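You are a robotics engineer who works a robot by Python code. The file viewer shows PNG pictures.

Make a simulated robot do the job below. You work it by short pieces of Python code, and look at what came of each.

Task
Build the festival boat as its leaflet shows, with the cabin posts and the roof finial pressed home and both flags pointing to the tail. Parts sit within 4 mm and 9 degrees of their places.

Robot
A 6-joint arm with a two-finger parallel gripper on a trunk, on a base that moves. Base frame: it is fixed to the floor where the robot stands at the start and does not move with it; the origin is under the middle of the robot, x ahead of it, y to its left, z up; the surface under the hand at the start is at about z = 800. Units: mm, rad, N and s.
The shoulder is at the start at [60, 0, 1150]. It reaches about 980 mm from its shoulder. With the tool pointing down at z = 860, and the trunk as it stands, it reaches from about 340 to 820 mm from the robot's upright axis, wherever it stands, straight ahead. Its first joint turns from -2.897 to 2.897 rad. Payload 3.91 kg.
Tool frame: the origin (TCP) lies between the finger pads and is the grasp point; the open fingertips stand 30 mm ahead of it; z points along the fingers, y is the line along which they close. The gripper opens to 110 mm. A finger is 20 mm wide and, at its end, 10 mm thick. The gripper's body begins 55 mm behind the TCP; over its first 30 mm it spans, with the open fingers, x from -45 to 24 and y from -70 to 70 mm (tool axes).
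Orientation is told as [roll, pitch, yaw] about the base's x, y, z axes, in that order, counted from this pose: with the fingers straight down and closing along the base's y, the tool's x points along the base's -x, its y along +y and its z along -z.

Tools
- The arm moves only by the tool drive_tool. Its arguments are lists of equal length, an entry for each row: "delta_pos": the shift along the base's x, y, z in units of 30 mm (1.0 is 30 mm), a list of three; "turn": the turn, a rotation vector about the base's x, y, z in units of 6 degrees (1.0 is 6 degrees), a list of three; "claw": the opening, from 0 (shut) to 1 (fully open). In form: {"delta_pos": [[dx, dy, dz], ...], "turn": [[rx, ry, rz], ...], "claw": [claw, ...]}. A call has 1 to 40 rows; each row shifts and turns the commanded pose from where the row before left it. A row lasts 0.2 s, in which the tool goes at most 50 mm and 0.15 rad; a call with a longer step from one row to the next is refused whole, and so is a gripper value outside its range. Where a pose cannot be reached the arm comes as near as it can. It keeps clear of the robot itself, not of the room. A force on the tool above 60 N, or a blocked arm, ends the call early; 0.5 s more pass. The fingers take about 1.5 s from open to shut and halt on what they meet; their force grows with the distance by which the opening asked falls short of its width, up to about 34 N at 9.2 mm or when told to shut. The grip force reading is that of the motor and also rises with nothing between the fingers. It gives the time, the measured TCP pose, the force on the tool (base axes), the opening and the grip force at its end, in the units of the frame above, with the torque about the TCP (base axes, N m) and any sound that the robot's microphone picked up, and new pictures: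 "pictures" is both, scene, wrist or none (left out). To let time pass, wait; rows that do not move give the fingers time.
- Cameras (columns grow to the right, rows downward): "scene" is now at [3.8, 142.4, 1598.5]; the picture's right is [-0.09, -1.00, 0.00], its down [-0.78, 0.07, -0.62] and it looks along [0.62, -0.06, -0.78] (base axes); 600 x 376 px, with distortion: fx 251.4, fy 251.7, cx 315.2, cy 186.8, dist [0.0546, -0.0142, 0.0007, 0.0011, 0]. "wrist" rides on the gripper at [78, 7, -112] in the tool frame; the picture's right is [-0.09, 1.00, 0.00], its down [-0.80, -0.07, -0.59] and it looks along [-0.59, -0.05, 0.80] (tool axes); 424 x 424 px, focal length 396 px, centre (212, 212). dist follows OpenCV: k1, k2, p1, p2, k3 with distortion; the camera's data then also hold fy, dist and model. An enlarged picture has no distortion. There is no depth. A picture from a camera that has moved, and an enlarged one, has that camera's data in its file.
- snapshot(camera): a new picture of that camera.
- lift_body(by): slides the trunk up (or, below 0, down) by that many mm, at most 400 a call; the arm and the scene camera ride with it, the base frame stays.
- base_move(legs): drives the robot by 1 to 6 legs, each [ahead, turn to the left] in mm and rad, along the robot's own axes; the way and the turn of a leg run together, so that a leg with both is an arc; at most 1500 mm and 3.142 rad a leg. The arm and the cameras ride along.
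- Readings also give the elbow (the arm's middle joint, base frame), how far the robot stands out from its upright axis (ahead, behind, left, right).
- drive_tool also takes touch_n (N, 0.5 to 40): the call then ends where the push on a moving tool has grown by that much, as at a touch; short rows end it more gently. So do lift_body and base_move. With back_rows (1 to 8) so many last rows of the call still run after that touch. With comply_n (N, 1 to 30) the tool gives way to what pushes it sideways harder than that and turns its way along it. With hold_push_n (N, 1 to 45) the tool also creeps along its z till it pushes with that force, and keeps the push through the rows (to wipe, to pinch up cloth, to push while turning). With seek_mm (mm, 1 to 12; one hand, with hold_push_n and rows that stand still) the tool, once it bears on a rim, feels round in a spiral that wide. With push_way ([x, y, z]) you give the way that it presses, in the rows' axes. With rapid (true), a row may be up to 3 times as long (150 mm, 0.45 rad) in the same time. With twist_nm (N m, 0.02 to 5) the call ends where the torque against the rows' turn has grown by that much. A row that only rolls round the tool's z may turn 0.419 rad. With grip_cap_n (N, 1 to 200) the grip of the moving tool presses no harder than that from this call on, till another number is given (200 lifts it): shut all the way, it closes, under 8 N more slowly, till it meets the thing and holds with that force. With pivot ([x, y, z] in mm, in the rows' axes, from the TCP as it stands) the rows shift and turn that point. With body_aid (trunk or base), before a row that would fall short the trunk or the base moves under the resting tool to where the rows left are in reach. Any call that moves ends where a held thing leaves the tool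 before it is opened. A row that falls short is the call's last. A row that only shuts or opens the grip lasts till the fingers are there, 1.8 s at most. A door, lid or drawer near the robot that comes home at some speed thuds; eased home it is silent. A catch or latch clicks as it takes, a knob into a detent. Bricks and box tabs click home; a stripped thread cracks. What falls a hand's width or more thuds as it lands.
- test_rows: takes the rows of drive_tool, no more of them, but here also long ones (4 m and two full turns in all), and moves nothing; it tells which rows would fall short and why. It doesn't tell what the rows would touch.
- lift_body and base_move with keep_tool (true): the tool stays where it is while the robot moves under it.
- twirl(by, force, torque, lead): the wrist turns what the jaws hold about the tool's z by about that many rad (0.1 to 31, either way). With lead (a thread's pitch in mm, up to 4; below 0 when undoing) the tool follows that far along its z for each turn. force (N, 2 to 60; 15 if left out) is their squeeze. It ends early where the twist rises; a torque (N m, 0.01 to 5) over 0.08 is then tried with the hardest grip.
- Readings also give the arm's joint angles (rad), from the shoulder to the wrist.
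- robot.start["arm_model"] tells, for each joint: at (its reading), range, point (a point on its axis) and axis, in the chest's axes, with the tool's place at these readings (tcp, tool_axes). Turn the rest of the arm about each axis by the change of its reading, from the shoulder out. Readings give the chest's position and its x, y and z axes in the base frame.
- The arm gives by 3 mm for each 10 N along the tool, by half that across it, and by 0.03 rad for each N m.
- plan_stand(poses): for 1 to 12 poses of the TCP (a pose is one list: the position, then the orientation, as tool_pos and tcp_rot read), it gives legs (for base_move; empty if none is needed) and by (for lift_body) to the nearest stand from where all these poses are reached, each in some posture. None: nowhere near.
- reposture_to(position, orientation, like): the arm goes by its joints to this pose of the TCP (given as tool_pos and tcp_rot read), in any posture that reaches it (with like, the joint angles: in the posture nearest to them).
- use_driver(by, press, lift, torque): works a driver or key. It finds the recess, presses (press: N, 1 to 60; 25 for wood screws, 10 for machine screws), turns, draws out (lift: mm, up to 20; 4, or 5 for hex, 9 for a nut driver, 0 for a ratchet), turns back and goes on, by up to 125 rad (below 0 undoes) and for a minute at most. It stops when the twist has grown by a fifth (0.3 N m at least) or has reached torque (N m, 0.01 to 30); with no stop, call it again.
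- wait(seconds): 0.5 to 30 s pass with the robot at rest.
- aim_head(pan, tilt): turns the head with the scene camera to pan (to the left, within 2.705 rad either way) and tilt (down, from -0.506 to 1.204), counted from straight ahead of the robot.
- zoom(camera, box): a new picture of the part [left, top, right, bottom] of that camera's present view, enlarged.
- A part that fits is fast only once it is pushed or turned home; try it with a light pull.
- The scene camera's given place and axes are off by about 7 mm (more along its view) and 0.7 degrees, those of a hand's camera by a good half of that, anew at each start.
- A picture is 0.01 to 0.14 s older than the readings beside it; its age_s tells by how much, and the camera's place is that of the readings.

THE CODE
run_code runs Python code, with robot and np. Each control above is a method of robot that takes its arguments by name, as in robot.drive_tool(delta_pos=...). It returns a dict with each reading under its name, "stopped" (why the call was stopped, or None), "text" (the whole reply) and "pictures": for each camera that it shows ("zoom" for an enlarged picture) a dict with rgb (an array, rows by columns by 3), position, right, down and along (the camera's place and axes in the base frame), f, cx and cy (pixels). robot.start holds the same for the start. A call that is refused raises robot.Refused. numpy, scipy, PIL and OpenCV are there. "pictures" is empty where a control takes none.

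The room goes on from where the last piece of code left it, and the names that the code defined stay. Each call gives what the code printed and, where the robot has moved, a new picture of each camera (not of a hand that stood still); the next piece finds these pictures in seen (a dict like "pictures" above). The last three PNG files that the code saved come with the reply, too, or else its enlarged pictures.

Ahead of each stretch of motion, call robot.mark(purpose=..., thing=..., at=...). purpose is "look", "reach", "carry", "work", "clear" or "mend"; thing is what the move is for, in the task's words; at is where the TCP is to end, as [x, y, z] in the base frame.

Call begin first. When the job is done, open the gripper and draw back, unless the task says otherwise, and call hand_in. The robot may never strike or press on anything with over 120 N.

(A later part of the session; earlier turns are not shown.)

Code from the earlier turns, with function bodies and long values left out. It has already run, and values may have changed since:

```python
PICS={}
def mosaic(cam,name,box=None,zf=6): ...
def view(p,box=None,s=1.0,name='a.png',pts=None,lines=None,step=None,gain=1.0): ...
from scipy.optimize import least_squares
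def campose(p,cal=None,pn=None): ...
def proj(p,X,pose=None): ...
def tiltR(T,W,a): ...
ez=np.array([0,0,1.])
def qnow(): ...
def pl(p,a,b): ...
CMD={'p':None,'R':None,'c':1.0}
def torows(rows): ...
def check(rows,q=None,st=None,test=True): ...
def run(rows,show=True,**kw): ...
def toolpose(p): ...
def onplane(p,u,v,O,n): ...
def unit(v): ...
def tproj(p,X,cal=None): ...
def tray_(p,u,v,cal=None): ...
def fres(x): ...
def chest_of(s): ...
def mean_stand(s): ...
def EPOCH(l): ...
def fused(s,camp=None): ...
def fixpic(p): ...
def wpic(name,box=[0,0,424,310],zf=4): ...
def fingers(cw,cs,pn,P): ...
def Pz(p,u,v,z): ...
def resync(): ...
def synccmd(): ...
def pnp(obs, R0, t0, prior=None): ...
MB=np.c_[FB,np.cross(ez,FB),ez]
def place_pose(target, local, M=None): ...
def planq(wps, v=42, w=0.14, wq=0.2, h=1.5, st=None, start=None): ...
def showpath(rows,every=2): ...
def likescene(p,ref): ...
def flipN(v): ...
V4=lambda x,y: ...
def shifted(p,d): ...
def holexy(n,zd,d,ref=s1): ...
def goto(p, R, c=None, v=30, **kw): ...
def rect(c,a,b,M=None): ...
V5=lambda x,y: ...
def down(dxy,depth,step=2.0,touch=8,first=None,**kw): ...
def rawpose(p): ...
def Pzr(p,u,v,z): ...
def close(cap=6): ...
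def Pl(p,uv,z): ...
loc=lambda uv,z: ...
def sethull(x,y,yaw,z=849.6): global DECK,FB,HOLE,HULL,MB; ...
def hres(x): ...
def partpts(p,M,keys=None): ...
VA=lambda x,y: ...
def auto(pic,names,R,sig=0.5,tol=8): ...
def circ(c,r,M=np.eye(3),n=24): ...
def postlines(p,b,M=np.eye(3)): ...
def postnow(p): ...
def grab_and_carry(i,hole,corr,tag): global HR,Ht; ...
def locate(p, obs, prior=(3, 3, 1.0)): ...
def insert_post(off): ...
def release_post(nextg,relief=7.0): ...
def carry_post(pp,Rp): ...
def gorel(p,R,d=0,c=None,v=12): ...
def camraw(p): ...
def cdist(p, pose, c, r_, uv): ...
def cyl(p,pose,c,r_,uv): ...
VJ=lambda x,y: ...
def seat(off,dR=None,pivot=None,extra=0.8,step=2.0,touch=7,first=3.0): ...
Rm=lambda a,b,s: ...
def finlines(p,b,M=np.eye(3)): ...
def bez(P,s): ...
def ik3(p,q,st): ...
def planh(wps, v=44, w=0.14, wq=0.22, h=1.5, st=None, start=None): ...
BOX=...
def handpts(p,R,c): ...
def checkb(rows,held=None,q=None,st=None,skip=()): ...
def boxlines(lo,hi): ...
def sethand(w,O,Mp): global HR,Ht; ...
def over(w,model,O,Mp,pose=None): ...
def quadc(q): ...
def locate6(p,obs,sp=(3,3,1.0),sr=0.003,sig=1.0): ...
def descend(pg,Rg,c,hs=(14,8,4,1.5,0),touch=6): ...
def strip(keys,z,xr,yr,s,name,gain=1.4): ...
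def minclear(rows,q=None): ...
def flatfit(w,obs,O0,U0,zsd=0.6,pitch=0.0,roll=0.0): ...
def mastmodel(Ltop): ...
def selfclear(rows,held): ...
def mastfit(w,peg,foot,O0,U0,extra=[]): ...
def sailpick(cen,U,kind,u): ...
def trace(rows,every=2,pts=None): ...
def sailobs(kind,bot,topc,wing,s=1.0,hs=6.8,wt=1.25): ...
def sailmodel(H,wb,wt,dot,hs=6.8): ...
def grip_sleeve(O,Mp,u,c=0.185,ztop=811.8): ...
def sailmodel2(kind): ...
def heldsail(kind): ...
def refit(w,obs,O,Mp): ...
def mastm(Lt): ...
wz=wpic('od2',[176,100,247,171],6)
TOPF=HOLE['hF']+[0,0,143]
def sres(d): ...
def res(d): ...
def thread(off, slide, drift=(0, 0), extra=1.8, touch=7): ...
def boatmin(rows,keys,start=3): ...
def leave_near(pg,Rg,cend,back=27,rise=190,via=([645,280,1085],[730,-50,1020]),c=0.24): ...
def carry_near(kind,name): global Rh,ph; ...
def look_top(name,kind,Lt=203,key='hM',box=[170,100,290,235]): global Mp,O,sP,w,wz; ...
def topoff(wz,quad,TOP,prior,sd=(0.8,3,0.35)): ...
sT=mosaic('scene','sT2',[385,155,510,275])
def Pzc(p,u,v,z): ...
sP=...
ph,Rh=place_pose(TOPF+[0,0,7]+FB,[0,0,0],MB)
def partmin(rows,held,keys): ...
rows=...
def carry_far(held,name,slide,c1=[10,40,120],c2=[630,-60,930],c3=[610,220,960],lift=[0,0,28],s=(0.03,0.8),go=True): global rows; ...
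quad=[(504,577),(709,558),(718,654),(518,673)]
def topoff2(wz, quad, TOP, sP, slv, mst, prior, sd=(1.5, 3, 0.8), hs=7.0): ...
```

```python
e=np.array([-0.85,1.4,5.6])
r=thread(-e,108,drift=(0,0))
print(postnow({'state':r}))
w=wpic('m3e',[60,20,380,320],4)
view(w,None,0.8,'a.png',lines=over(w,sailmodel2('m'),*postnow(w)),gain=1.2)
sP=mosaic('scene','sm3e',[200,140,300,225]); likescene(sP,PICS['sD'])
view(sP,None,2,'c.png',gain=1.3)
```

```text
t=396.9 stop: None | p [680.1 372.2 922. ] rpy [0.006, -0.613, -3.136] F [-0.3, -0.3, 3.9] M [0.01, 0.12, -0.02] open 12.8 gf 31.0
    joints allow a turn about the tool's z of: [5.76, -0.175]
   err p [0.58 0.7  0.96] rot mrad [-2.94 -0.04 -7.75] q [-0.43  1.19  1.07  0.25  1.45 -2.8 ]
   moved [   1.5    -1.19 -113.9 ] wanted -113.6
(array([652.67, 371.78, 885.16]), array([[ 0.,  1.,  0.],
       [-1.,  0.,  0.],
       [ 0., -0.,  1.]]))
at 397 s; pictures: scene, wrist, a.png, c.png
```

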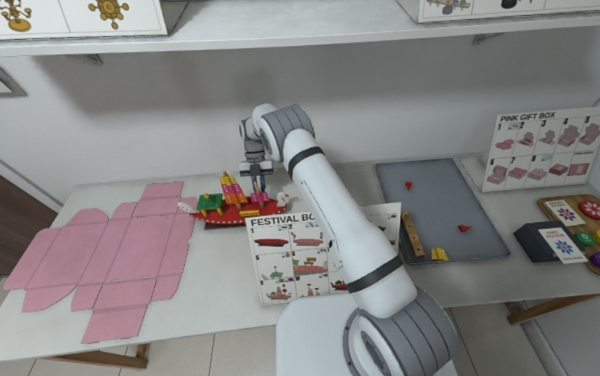

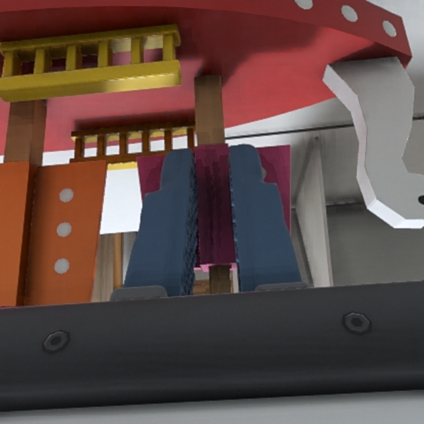

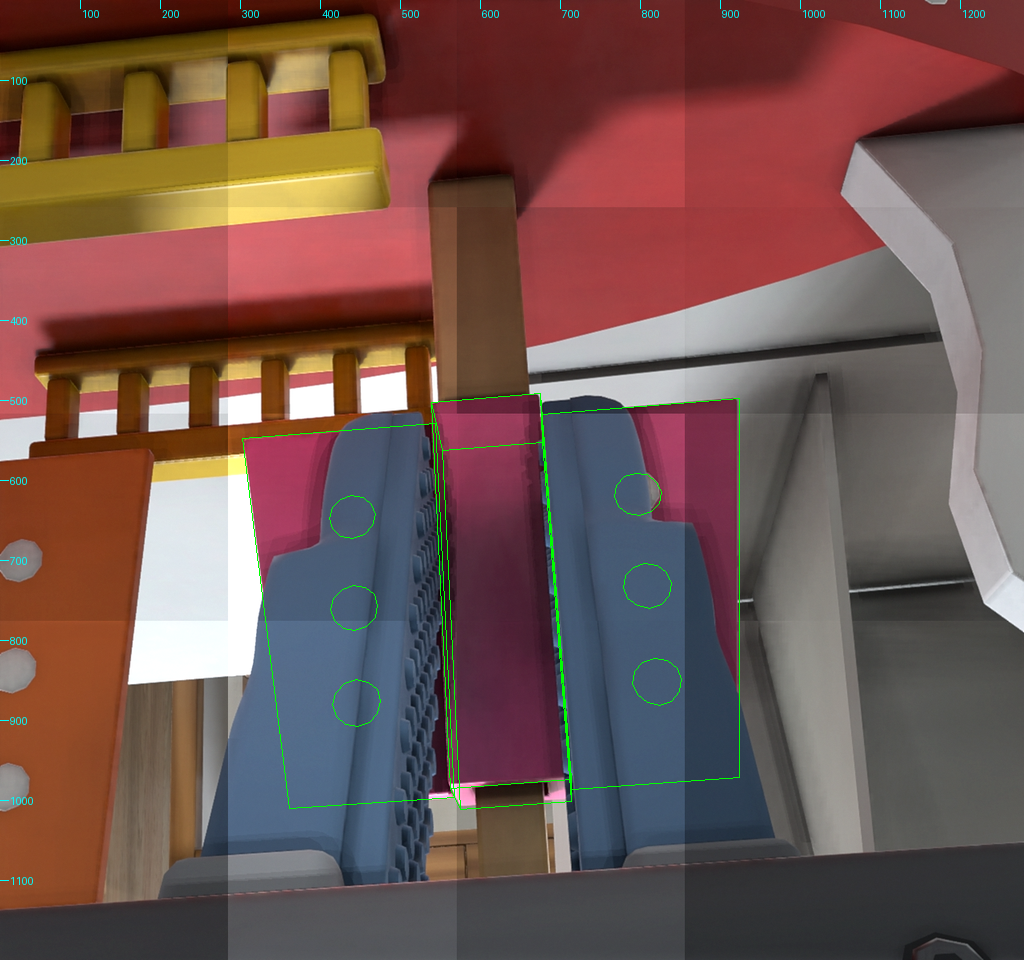

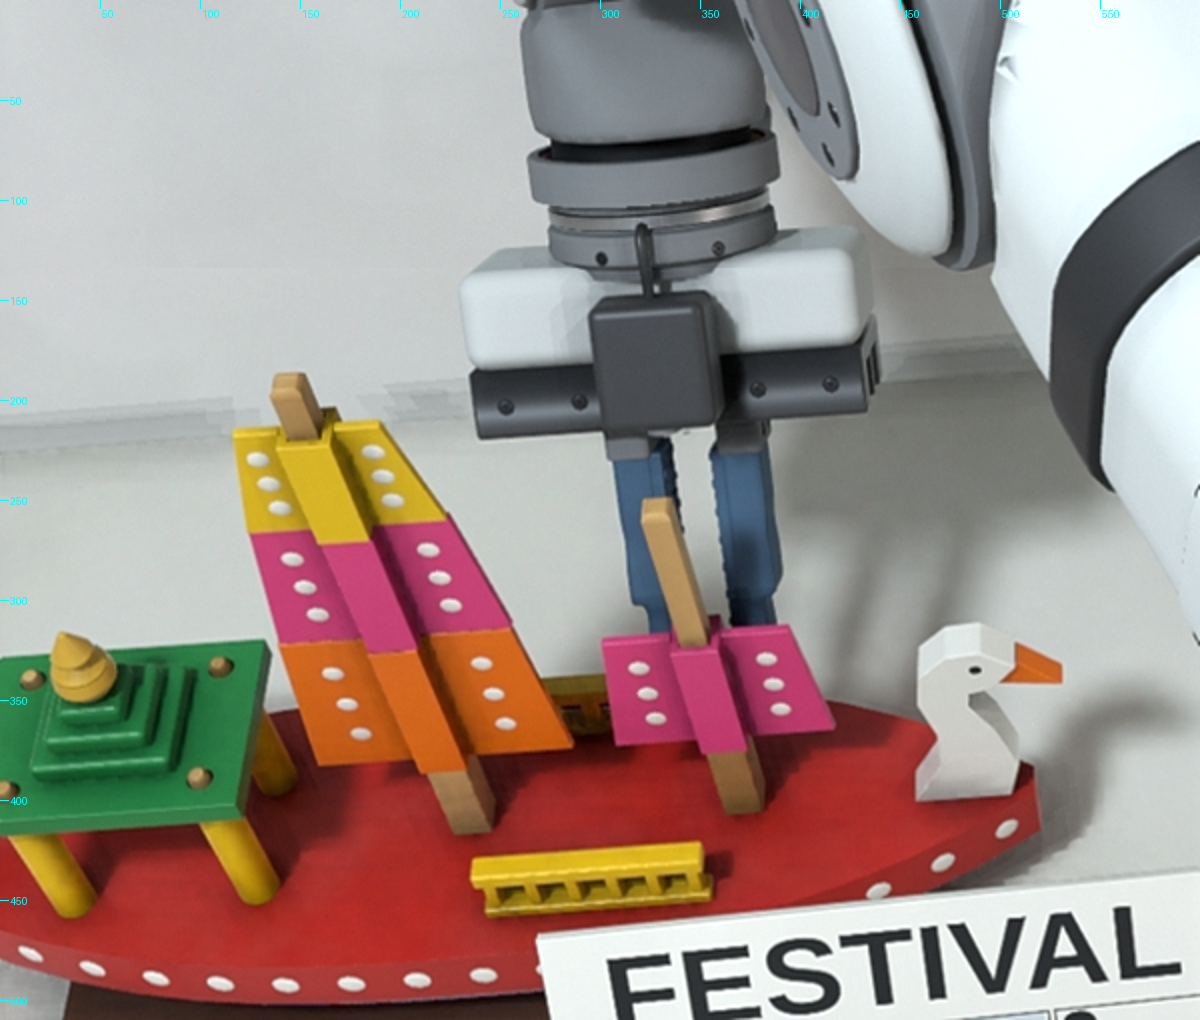

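```python
BOX['foreS']=([645,339,884],[659.5,407,935])
Os,Us,Rg,pg=sailpick((436,-227.7),(0.99,-0.14,0),'y',16)
Ms=np.c_[np.cross(ez,Us),ez,Us]
view(sT,[250,520,410,670],6,'a.png',gain=1.3,lines=over(sT,sailmodel2('y'),Os,Ms,campose(sT)))
def leave_far(pg,Rg,cend,dx=18,rise=25,via=([690,250,960],[660,0,960]),c=0.24,tilt=60,end=([10,10,120],[0,0,55]),s=(0.1,0.95)):
    pnow=CMD['p'].copy(); Rn=CMD['R']
    rel=[(pnow+[0,0,1.5],Rn,c),(pnow+[0.5,0,1.8],Rn,c)]
    s0=(rel[-1][0],Rn,c,qnow()); R1=tiltR(MB[:,1],ez,tilt); p1=s0[0]+[dx,0,rise]
    rows=planh([('l',p1,R1,c,None,None,14),('h',[p1+[2,-50,8],*via,pg+end[0],pg+end[1]],Rg,c,s),('l',pg+[0,0,22],Rg,c,None,None,30)],start=s0,w=0.145)
    rows=[(p,R,c if i<12 else cend) for i,(p,R,c) in enumerate(rows)]
    check(rows); checkb(rows); mc=minclear(rows); bm=boatmin(rows,('fore','main','head','mainS','foreS')); print('boat',bm,mc)
    return rel,rows
rel,rows=leave_far(pg,Rg,0.185); trace(rows,1)
```

```text
rows 28 end q [ 0.65  1.16  1.61 -0.41  1.29 -0.18] lim 0.20 dq 0.13 err 0.0 minbend 1.29 {'leaf': 74, 'wall': 14, 'shelf': 36}
  test: every row is in reach
  near: {'head': (9, 8), 'table': (32, 27), 'railF': (26, 0), 'main': (26, 0), 'rack': (35, 27), 'fore': (6, 0), 'mainS': (18, 0), 'foreS': (0, 0)}
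boat 9.418694306877834 {'leaf': np.float64(74.38254906247055), 'wall': np.float64(14.744535678682041), 'shelf': np.float64(36.83270948227333), 'leaf2': np.float64(236.73260498634664)}
0 [683. 372. 927.] [-0.56 -0.01 -0.83] [ 0.24  1.44 -2.81] {'wall': 24, 'fore': 6, 'main': 26, 'head': 21, 'mainS': 18, 'foreS': 0} 
1 [690. 372. 937.] [-0.53 -0.01 -0.85] [ 0.23  1.43 -2.8 ] {'wall': 19, 'fore': 12, 'main': 30, 'head': 24, 'mainS': 23, 'foreS': 7} 
2 [697. 362. 947.] [-0.51 -0.   -0.86] [ 0.22  1.41 -2.79] {'wall': 14, 'fore': 16, 'main': 40, 'head': 20, 'mainS': 29, 'foreS': 14} 
3 [697. 338. 952.] [-0.52 -0.   -0.85] [ 0.2   1.4  -2.73] {'wall': 15, 'fore': 20, 'head': 12, 'mainS': 38, 'foreS': 16} 
4 [696. 320. 953.] [-0.52 -0.03 -0.85] [ 0.17  1.4  -2.61] {'wall': 19, 'fore': 31, 'head': 11, 'foreS': 16} 
5 [693. 301. 954.] [-0.53 -0.05 -0.85] [ 0.14  1.4  -2.48] {'wall': 22, 'head': 10, 'foreS': 24} 
6 [690. 280. 955.] [-0.53 -0.08 -0.84] [ 0.11  1.39 -2.35] {'wall': 25, 'head': 10, 'foreS': 41} 
7 [686. 257. 956.] [-0.54 -0.1  -0.83] [ 0.08  1.39 -2.23] {'wall': 27, 'head': 10} 
8 [680. 232. 957.] [-0.56 -0.11 -0.82] [ 0.05  1.38 -2.1 ] {'wall': 31, 'head': 9} 
9 [674. 206. 957.] [-0.57 -0.13 -0.81] [ 0.02  1.38 -1.99] {'wall': 35, 'shelf': 42, 'head': 32} 
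10 [666. 178. 957.] [-0.59 -0.13 -0.79] [-0.01  1.38 -1.87] {'wall': 39, 'shelf': 40} 
11 [657. 149. 957.] [-0.61 -0.14 -0.78] [-0.03  1.37 -1.75] {'shelf': 38} 
12 [646. 119. 957.] [-0.63 -0.14 -0.76] [-0.06  1.37 -1.64] {'shelf': 37} 
13 [635.  88. 956.] [-0.66 -0.13 -0.74] [-0.09  1.37 -1.53] {'shelf': 37} 
14 [623.  57. 955.] [-0.68 -0.12 -0.72] [-0.11  1.36 -1.42] {'shelf': 38} 
15 [609.  26. 954.] [-0.7  -0.11 -0.71] [-0.14  1.36 -1.31] {'shelf': 39} 
16 [595.  -5. 953.] [-0.72 -0.09 -0.69] [-0.17  1.35 -1.21] {'shelf': 42} 
17 [579. -35. 951.] [-0.74 -0.06 -0.67] [-0.19  1.35 -1.1 ] {} 
18 [564. -65. 949.] [-0.75 -0.04 -0.66] [-0.22  1.35 -0.99] {} 
19 [547. -94. 946.] [-0.76 -0.01 -0.65] [-0.24  1.34 -0.88] {} 
20 [ 530. -121.  942.] [-0.77  0.02 -0.63] [-0.27  1.34 -0.77] {} 
21 [ 513. -147.  937.] [-0.78  0.04 -0.62] [-0.3   1.34 -0.66] {} 
22 [ 497. -171.  932.] [-0.79  0.07 -0.61] [-0.32  1.33 -0.55] {} 
23 [ 481. -193.  925.] [-0.79  0.08 -0.6 ] [-0.35  1.33 -0.42] {} 
24 [ 467. -211.  916.] [-0.8   0.09 -0.59] [-0.39  1.32 -0.29] {} 
25 [ 455. -225.  897.] [-0.81  0.1  -0.58] [-0.41  1.32 -0.2 ] {} 
26 [ 451. -230.  870.] [-0.81  0.11 -0.57] [-0.41  1.3  -0.18] {} 
27 [ 451. -230.  860.] [-0.81  0.11 -0.57] [-0.41  1.29 -0.18] {}
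at 397 s; pictures: scene, wrist, a.png
```

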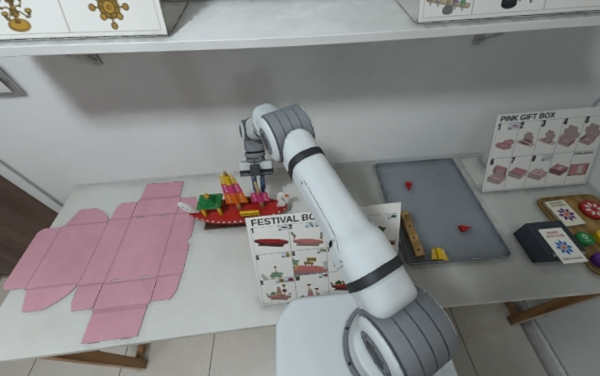

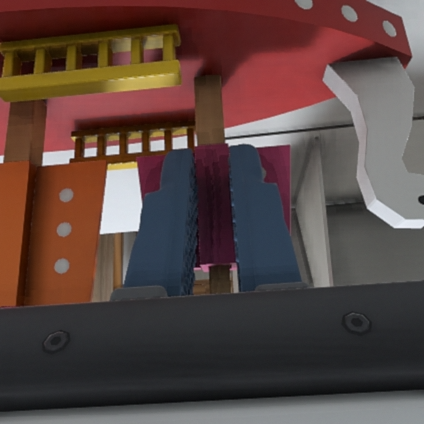

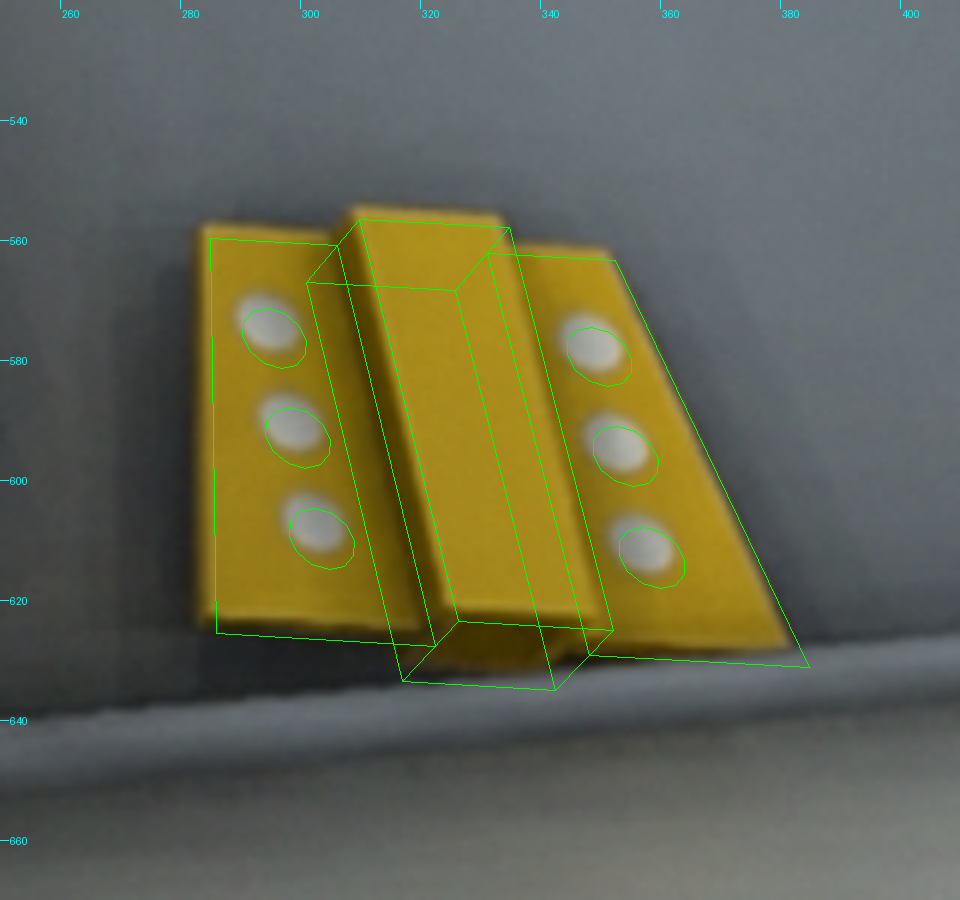

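```python
Os,Us,Rg,pg=sailpick((437.3,-227.5),(0.99,-0.14,0),'y',16)
Ms=np.c_[np.cross(ez,Us),ez,Us]
rel,rows=leave_far(pg,Rg,0.185,dx=15,rise=55,tilt=63,via=([692,230,975],[660,0,945]),s=(0.05,0.95)); trace(rows,1)
```

```text
rows 30 end q [ 0.65  1.16  1.61 -0.41  1.29 -0.18] lim 0.19 dq 0.13 err 0.0 minbend 1.29 {'leaf': 76, 'wall': 20, 'shelf': 33}
  test: every row is in reach
  near: {'head': (19, 10), 'table': (32, 29), 'railF': (27, 0), 'main': (25, 0), 'rack': (34, 29), 'fore': (5, 0), 'mainS': (17, 0), 'foreS': (-2, 0)}
boat 14.072422704838207 {'leaf': np.float64(76.32045738929558), 'wall': np.float64(20.389141220062584), 'shelf': np.float64(33.254377917690775), 'leaf2': np.float64(236.28062065184452)}
0 [681. 372. 927.] [-0.57 -0.01 -0.82] [ 0.24  1.44 -2.81] {'wall': 25, 'fore': 5, 'main': 25, 'head': 21, 'mainS': 17, 'foreS': -2} 
1 [685. 372. 939.] [-0.54 -0.01 -0.84] [ 0.23  1.42 -2.8 ] {'wall': 24, 'fore': 8, 'main': 26, 'head': 22, 'mainS': 18, 'foreS': 1} 
2 [688. 372. 953.] [-0.51 -0.01 -0.86] [ 0.22  1.4  -2.79] {'wall': 22, 'fore': 11, 'main': 27, 'head': 25, 'mainS': 19, 'foreS': 5} 
3 [692. 372. 966.] [-0.48 -0.01 -0.88] [ 0.21  1.38 -2.79] {'wall': 21, 'fore': 14, 'main': 28, 'head': 31, 'mainS': 21, 'foreS': 14} 
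4 [695. 363. 977.] [-0.46 -0.   -0.89] [ 0.2   1.37 -2.77] {'wall': 20, 'fore': 15, 'main': 34, 'head': 34, 'mainS': 26, 'foreS': 23} 
5 [695. 345. 980.] [-0.46 -0.02 -0.89] [ 0.18  1.36 -2.67] {'wall': 21, 'shelf': 43, 'fore': 17, 'head': 33, 'mainS': 32, 'foreS': 26} 
6 [694. 329. 980.] [-0.46 -0.05 -0.88] [ 0.14  1.36 -2.54] {'wall': 25, 'shelf': 41, 'fore': 26, 'head': 33, 'mainS': 41, 'foreS': 26} 
7 [693. 309. 979.] [-0.47 -0.07 -0.88] [ 0.11  1.36 -2.41] {'wall': 30, 'shelf': 38, 'fore': 42, 'head': 30, 'foreS': 27} 
8 [690. 288. 978.] [-0.48 -0.09 -0.87] [ 0.09  1.36 -2.29] {'wall': 35, 'shelf': 37, 'head': 27, 'foreS': 39} 
9 [687. 264. 976.] [-0.49 -0.11 -0.86] [ 0.06  1.36 -2.17] {'wall': 36, 'shelf': 35, 'head': 24} 
10 [682. 239. 974.] [-0.51 -0.13 -0.85] [ 0.03  1.35 -2.05] {'wall': 38, 'shelf': 34, 'head': 19} 
11 [676. 212. 972.] [-0.53 -0.15 -0.84] [ 0.    1.35 -1.93] {'wall': 41, 'shelf': 33, 'head': 32} 
12 [669. 184. 970.] [-0.55 -0.16 -0.82] [-0.03  1.35 -1.82] {'wall': 44, 'shelf': 33} 
13 [660. 154. 967.] [-0.57 -0.16 -0.8 ] [-0.05  1.35 -1.71] {'shelf': 34} 
14 [651. 124. 965.] [-0.6  -0.16 -0.78] [-0.08  1.35 -1.6 ] {'shelf': 35} 
15 [639.  93. 962.] [-0.63 -0.16 -0.76] [-0.1   1.34 -1.49] {'shelf': 37} 
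16 [627.  61. 959.] [-0.65 -0.15 -0.74] [-0.13  1.34 -1.38] {'shelf': 37} 
17 [614.  30. 957.] [-0.68 -0.13 -0.72] [-0.15  1.34 -1.28] {'shelf': 39} 
18 [599.  -1. 954.] [-0.7  -0.11 -0.7 ] [-0.18  1.34 -1.17] {'shelf': 42} 
19 [584. -32. 951.] [-0.72 -0.09 -0.68] [-0.2   1.34 -1.07] {} 
20 [568. -62. 948.] [-0.74 -0.06 -0.67] [-0.23  1.34 -0.96] {} 
21 [551. -91. 944.] [-0.76 -0.03 -0.65] [-0.25  1.33 -0.86] {} 
22 [ 534. -119.  940.] [-0.77  0.   -0.64] [-0.28  1.33 -0.75] {} 
23 [ 516. -146.  936.] [-0.78  0.03 -0.63] [-0.3   1.33 -0.65] {} 
24 [ 499. -170.  930.] [-0.79  0.06 -0.62] [-0.33  1.33 -0.53] {} 
25 [ 483. -192.  924.] [-0.79  0.08 -0.6 ] [-0.36  1.33 -0.41] {} 
26 [ 468. -211.  915.] [-0.8   0.09 -0.59] [-0.39  1.32 -0.29] {} 
27 [ 456. -225.  896.] [-0.81  0.1  -0.58] [-0.41  1.32 -0.2 ] {} 
28 [ 452. -230.  870.] [-0.81  0.11 -0.57] [-0.41  1.3  -0.18] {} 
29 [ 452. -230.  860.] [-0.81  0.11 -0.57] [-0.41  1.29 -0.18] {}
at 397 s; pictures: scene, wrist
```

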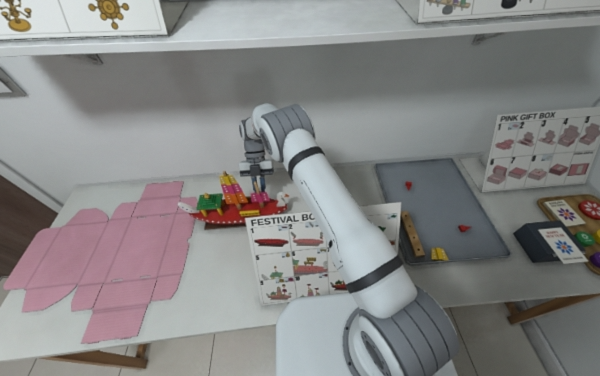

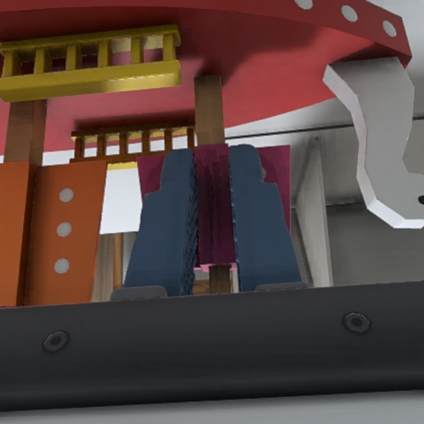

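```python
rel,rows=leave_far(pg,Rg,0.185,dx=15,rise=58,tilt=63,via=([692,220,985],[660,0,945]),s=(0.05,0.95))
robot.mark(purpose='clear',thing='magenta sail on the fore mast',at=[float(x) for x in rows[3][0]])
r=run(rel+rows[:4],show=False); print(r['stopped'])
if not r['stopped']:
    robot.mark(purpose='reach',thing='yellow sail for the fore mast',at=[float(x) for x in pg])
    r=run(rows[4:])
    w=wpic('y2a',[80,80,360,300],4)
    view(w,None,1.0,'a.png',lines=over(w,sailmodel2('y'),Os,Ms),gain=1.2)
```

```text
rows 30 end q [ 0.65  1.16  1.61 -0.41  1.29 -0.18] lim 0.19 dq 0.13 err 0.0 minbend 1.29 {'leaf': 76, 'wall': 20, 'shelf': 30}
  test: every row is in reach
  near: {'head': (21, 0), 'table': (32, 29), 'railF': (27, 0), 'main': (25, 0), 'rack': (34, 29), 'fore': (5, 0), 'mainS': (17, 0), 'foreS': (-2, 0)}
boat 13.99675389458125 {'leaf': np.float64(76.07626235044235), 'wall': np.float64(20.44507242470263), 'shelf': np.float64(30.180652134574927), 'leaf2': np.float64(236.2806220615887)}
None
t=404.1 stop: None | p [ 452.6 -229.4  858.6] rpy [-0.004, 0.959, -0.149] F [1.0, 0.0, -0.1] M [-0.02, -0.01, -0.03] open 20.6 gf 0.0
    joints allow a turn about the tool's z of: [3.142, -2.793]
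   err p [ 0.61  0.18 -1.1 ] rot mrad [-2.41 -0.59 -5.24] q [ 0.65  1.16  1.61 -0.41  1.29 -0.17]
at 404 s; pictures: scene, wrist, a.png
```

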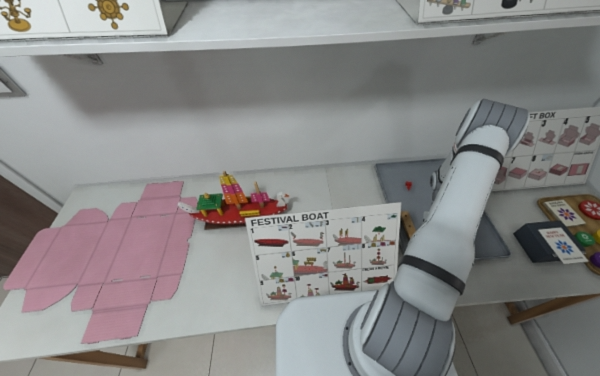

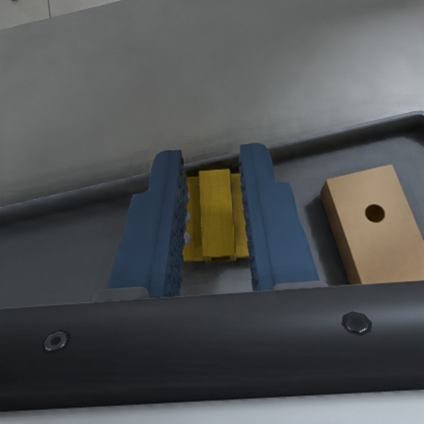

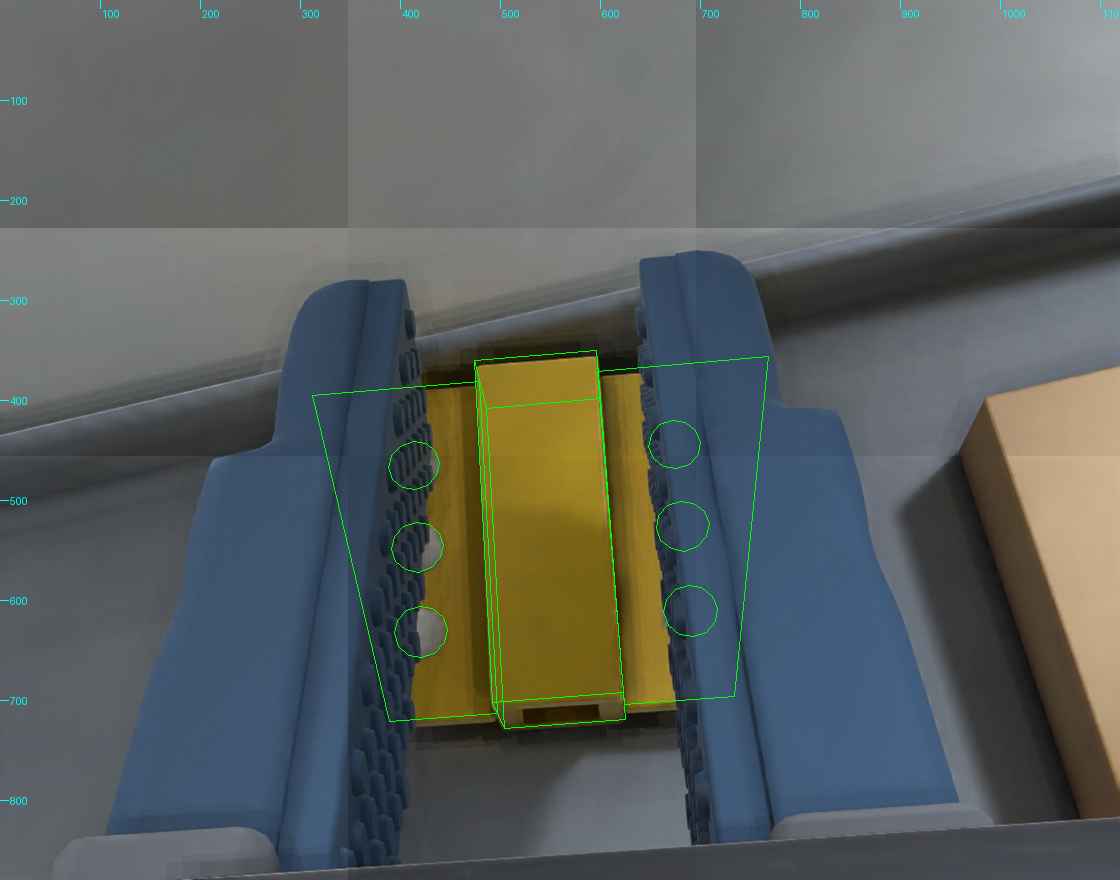

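```python
obs=sailobs('y',[(476,366),(597,356)],[(493,706),(623,697)],[None,None],1.0,hs=7.0,wt=1.5)
O,Mp=flatfit(w,obs,Os,Us,zsd=0.1)
r=grip_sleeve(O,Mp,16,ztop=812.0)
w=wpic('y2c',[100,90,320,300],5)
view(w,[150,230,1000,950],1.5,'a.png',lines=over(w,sailmodel2('y'),O,Mp),gain=1.4)
```

```text
flatfit [ 0.54  0.02 -0.01 -0.33] res px [-0.5 -1.2  0.4 -1.3 -0.6  1.2  0.7  0.8]
t=406.5 stop: stopped in row 8: the force on the tool changed by as much as was asked; the commanded pose now lies on the row's line, as far along as the tool got | p [ 452.7 -230.6  836.6] rpy [-0.004, 0.959, -0.149] F [-0.2, 1.4, 0.5] M [0.03, 0.03, -0.01] open 20.6 gf 0.1
    joints allow a turn about the tool's z of: [3.142, -2.793] / stopped in row 8: the force on the tool changed by as much as was asked; the commanded pose now lies on the row's line, as far along as the tool got
   err p [ 0.77 -0.55 -0.67] rot mrad [-5.58 -1.64 -6.13] q [ 0.65  1.21  1.57 -0.41  1.28 -0.17]
   off [ 0.37 -0.56  0.59]
corner [ 434.25 -227.57  812.58] in part frame [-0.54  1.99 16.46]
t=408.2 stop: None | p [ 452.6 -230.6  836.6] rpy [-0.008, 0.962, -0.148] F [-1.7, -0.6, 1.0] M [0.01, 0.04, -0.02] open 12.7 gf 31.2
    mean force: [-0.15, -0.11, 1.12] / joints allow a turn about the tool's z of: [3.142, -2.793]
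   err p [-0.29 -0.38 -1.48] rot mrad [-1.39  2.83  4.02] q [ 0.65  1.21  1.57 -0.41  1.28 -0.17]
at 408 s; pictures: scene, wrist, a.png
```

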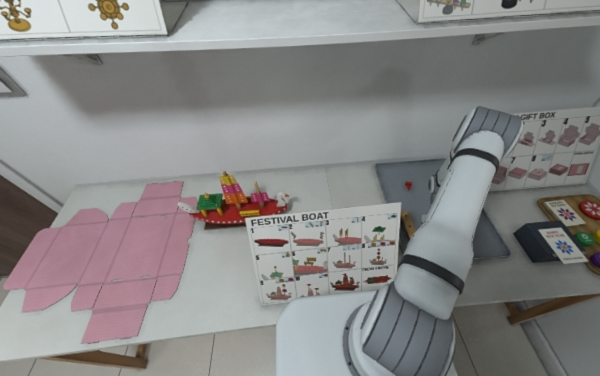

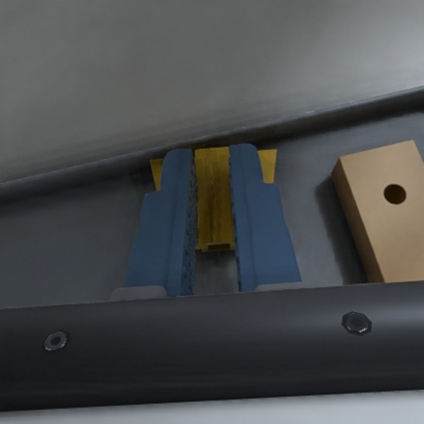

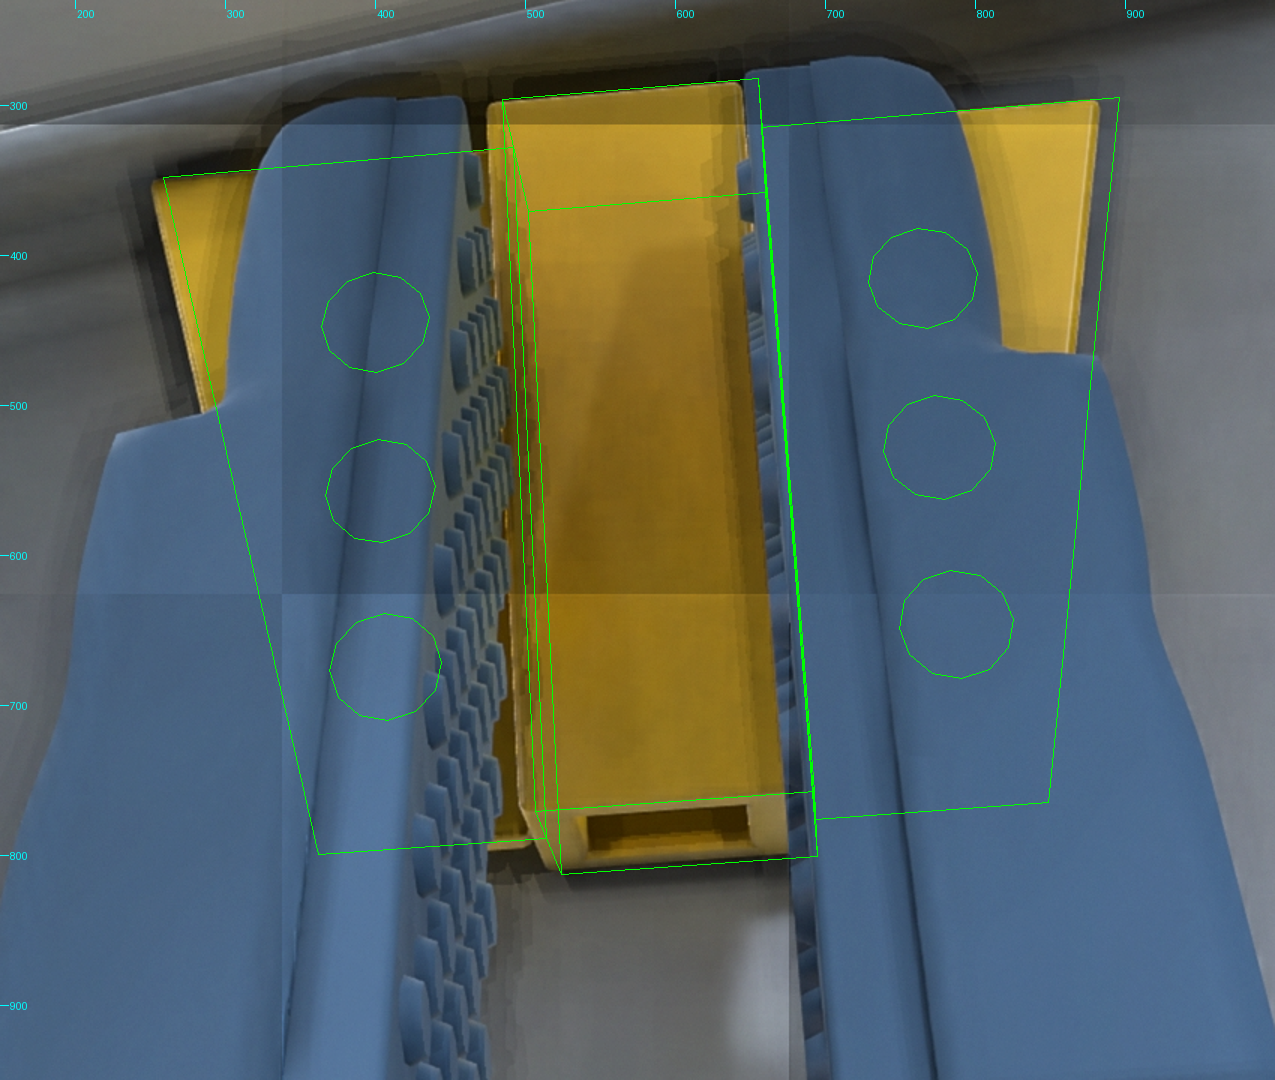

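```python
cv_=lambda x,y:(150+x/1.5,230+y/1.5)
obs=sailobs('y',[cv_(487,104),cv_(742,83)],[cv_(520,811),None],[cv_(154,180),cv_(1099,100)],1.0,hs=7.0,wt=1.5)
O,Mp=refit(w,obs,O,Mp)
FB=np.array([-0.2,-1.2,0.5])
ph,Rh=place_pose(TOPF+[0,0,7]+FB,[0,0,0],MB); resync(); print(ph)
carry_far(heldsail('y'),'yellow sail for the fore mast',58,c1=[25,10,120],c2=[600,-60,940],c3=[620,220,960],lift=[5,0,26],s=(0.03,0.9),go=False); trace(rows,2,pts=[(0,0,0)])
```

```text
axis z 810.7057335948148
flatfit [ 0.04 -0.86 -0.01  0.07] res px [-0.2 -0.6  0.7 -1.2 -0.5  3.1 -4.6 -0.9  4.2 -1.5]
Ht [-2.15  0.18 44.26]
[[ 0.    0.82 -0.57]
 [ 1.   -0.    0.  ]
 [-0.   -0.57 -0.82]]
[ 679.03  372.07 1035.18]
rows 29 end q [-0.43  1.01  1.12  0.25  1.57 -2.77] lim 0.20 dq 0.14 err 0.0 minbend 1.29 {'leaf': 73, 'wall': 25, 'shelf': 21}
  test: every row is in reach
  near: {'table': (16, 0), 'rack': (21, 0), 'fore': (14, 28), 'mainS': (32, 28), 'part-table': (6, 0), 'part-rack': (21, 0), 'part-fore': (5, 28), 'part-mainS': (18, 28)}
{'leaf': np.float64(73.14587738243469), 'wall': np.float64(25.991671661756072), 'shelf': np.float64(21.382628416873317), 'leaf2': np.float64(230.69042379852363)} 5.099999999999795 32.26382835448926
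0 [ 454. -230.  844.] [-0.81  0.11 -0.57] [-0.41  1.29 -0.17] {} [array([ 419., -225.,  817.])]
2 [ 467. -222.  886.] [-0.8   0.11 -0.59] [-0.39  1.32 -0.26] {} [array([ 432., -217.,  858.])]
4 [ 489. -192.  913.] [-0.79  0.12 -0.6 ] [-0.32  1.34 -0.53] {} [array([ 455., -186.,  884.])]
6 [ 513. -150.  928.] [-0.79  0.1  -0.61] [-0.26  1.36 -0.77] {} [array([ 479., -144.,  900.])]
8 [536. -99. 939.] [-0.79  0.06 -0.61] [-0.21  1.38 -0.99] {} [array([502., -95., 911.])]
10 [557. -44. 948.] [-0.79  0.01 -0.61] [-0.16  1.4  -1.21] {} [array([523., -41., 921.])]
12 [577.  14. 957.] [-0.78 -0.04 -0.63] [-0.11  1.42 -1.42] {'shelf': 43} [array([543.,  15., 929.])]
14 [594.  73. 967.] [-0.76 -0.08 -0.65] [-0.06  1.43 -1.63] {'shelf': 40} [array([561.,  71., 939.])]
16 [610. 130. 979.] [-0.73 -0.1  -0.68] [-0.    1.45 -1.84] {'shelf': 37} [array([577., 127., 949.])]
18 [623. 184. 992.] [-0.69 -0.11 -0.71] [ 0.05  1.47 -2.06] {'shelf': 31} [array([591., 181., 961.])]
20 [ 635.  232. 1006.] [-0.66 -0.09 -0.75] [ 0.1   1.49 -2.29] {'shelf': 27} [array([604., 230., 974.])]
22 [ 646.  274. 1020.] [-0.63 -0.06 -0.77] [ 0.16  1.51 -2.52] {'shelf': 24} [array([616., 272., 987.])]
24 [ 656.  309. 1033.] [-0.61 -0.01 -0.79] [ 0.22  1.53 -2.75] {'wall': 42, 'shelf': 21} [array([ 628.,  309., 1000.])]
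26 [ 673.  355. 1040.] [-0.57 -0.   -0.82] [ 0.24  1.55 -2.79] {'wall': 32, 'shelf': 24, 'fore': 17} [array([ 646.,  355., 1005.])]
28 [ 679.  372. 1035.] [-0.57 -0.   -0.82] [ 0.25  1.58 -2.77] {'wall': 25, 'shelf': 29, 'fore': 14, 'mainS': 32} [array([ 652.,  372., 1000.])]
at 408 s; pictures: scene, wrist
```

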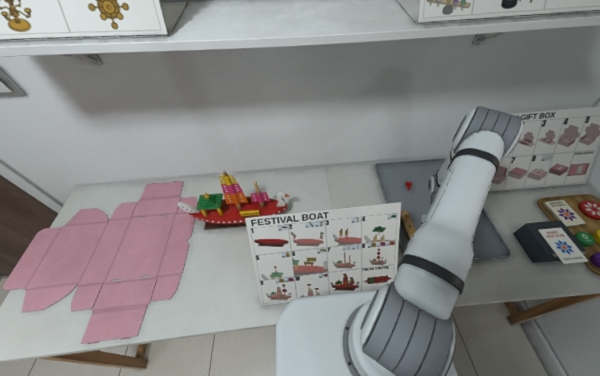

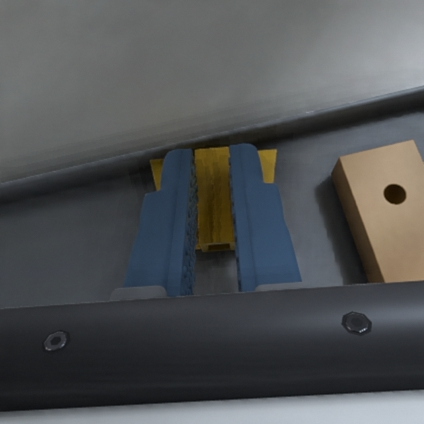

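```python
BOX['fin2']=([400,15,803],[515,45,1000])
r=carry_far(heldsail('y'),'yellow sail for the fore mast',58,c1=[30,10,120],c2=[620,-60,940],c3=[625,220,960],lift=[5,0,26],s=(0.03,0.9))
look_top('y2d','y',Lt=143,key='hF')
```

```text
rows 29 end q [-0.43  1.01  1.12  0.25  1.57 -2.77] lim 0.20 dq 0.14 err 0.0 minbend 1.29 {'leaf': 78, 'wall': 25, 'shelf': 21}
  test: every row is in reach
  near: {'table': (16, 0), 'rack': (21, 0), 'fore': (14, 28), 'mainS': (32, 28), 'part-table': (6, 0), 'part-rack': (21, 0), 'part-fore': (5, 28), 'part-mainS': (18, 28), 'part-fin2': (20, 12)}
{'leaf': np.float64(78.90747920656928), 'wall': np.float64(25.991671640031086), 'shelf': np.float64(21.241590754008655), 'leaf2': np.float64(230.69009435798858)} 5.099999999999795 32.26382835448926
t=414.4 stop: None | p [ 679.2  372.5 1035. ] rpy [0.003, -0.61, -3.136] F [-0.1, -0.4, 0.5] M [0.03, 0.01, 0.01] open 12.7 gf 30.9
    joints allow a turn about the tool's z of: [5.76, -0.175]
   err p [ 0.17  0.43 -0.18] rot mrad [-2.46  1.08  1.71] q [-0.43  1.01  1.12  0.25  1.58 -2.77]
[ 651.96  372.43 1000.42] [-3.02  0.68  3.86]
at 414 s; pictures: scene, wrist, a.png, b.png, c.png
```

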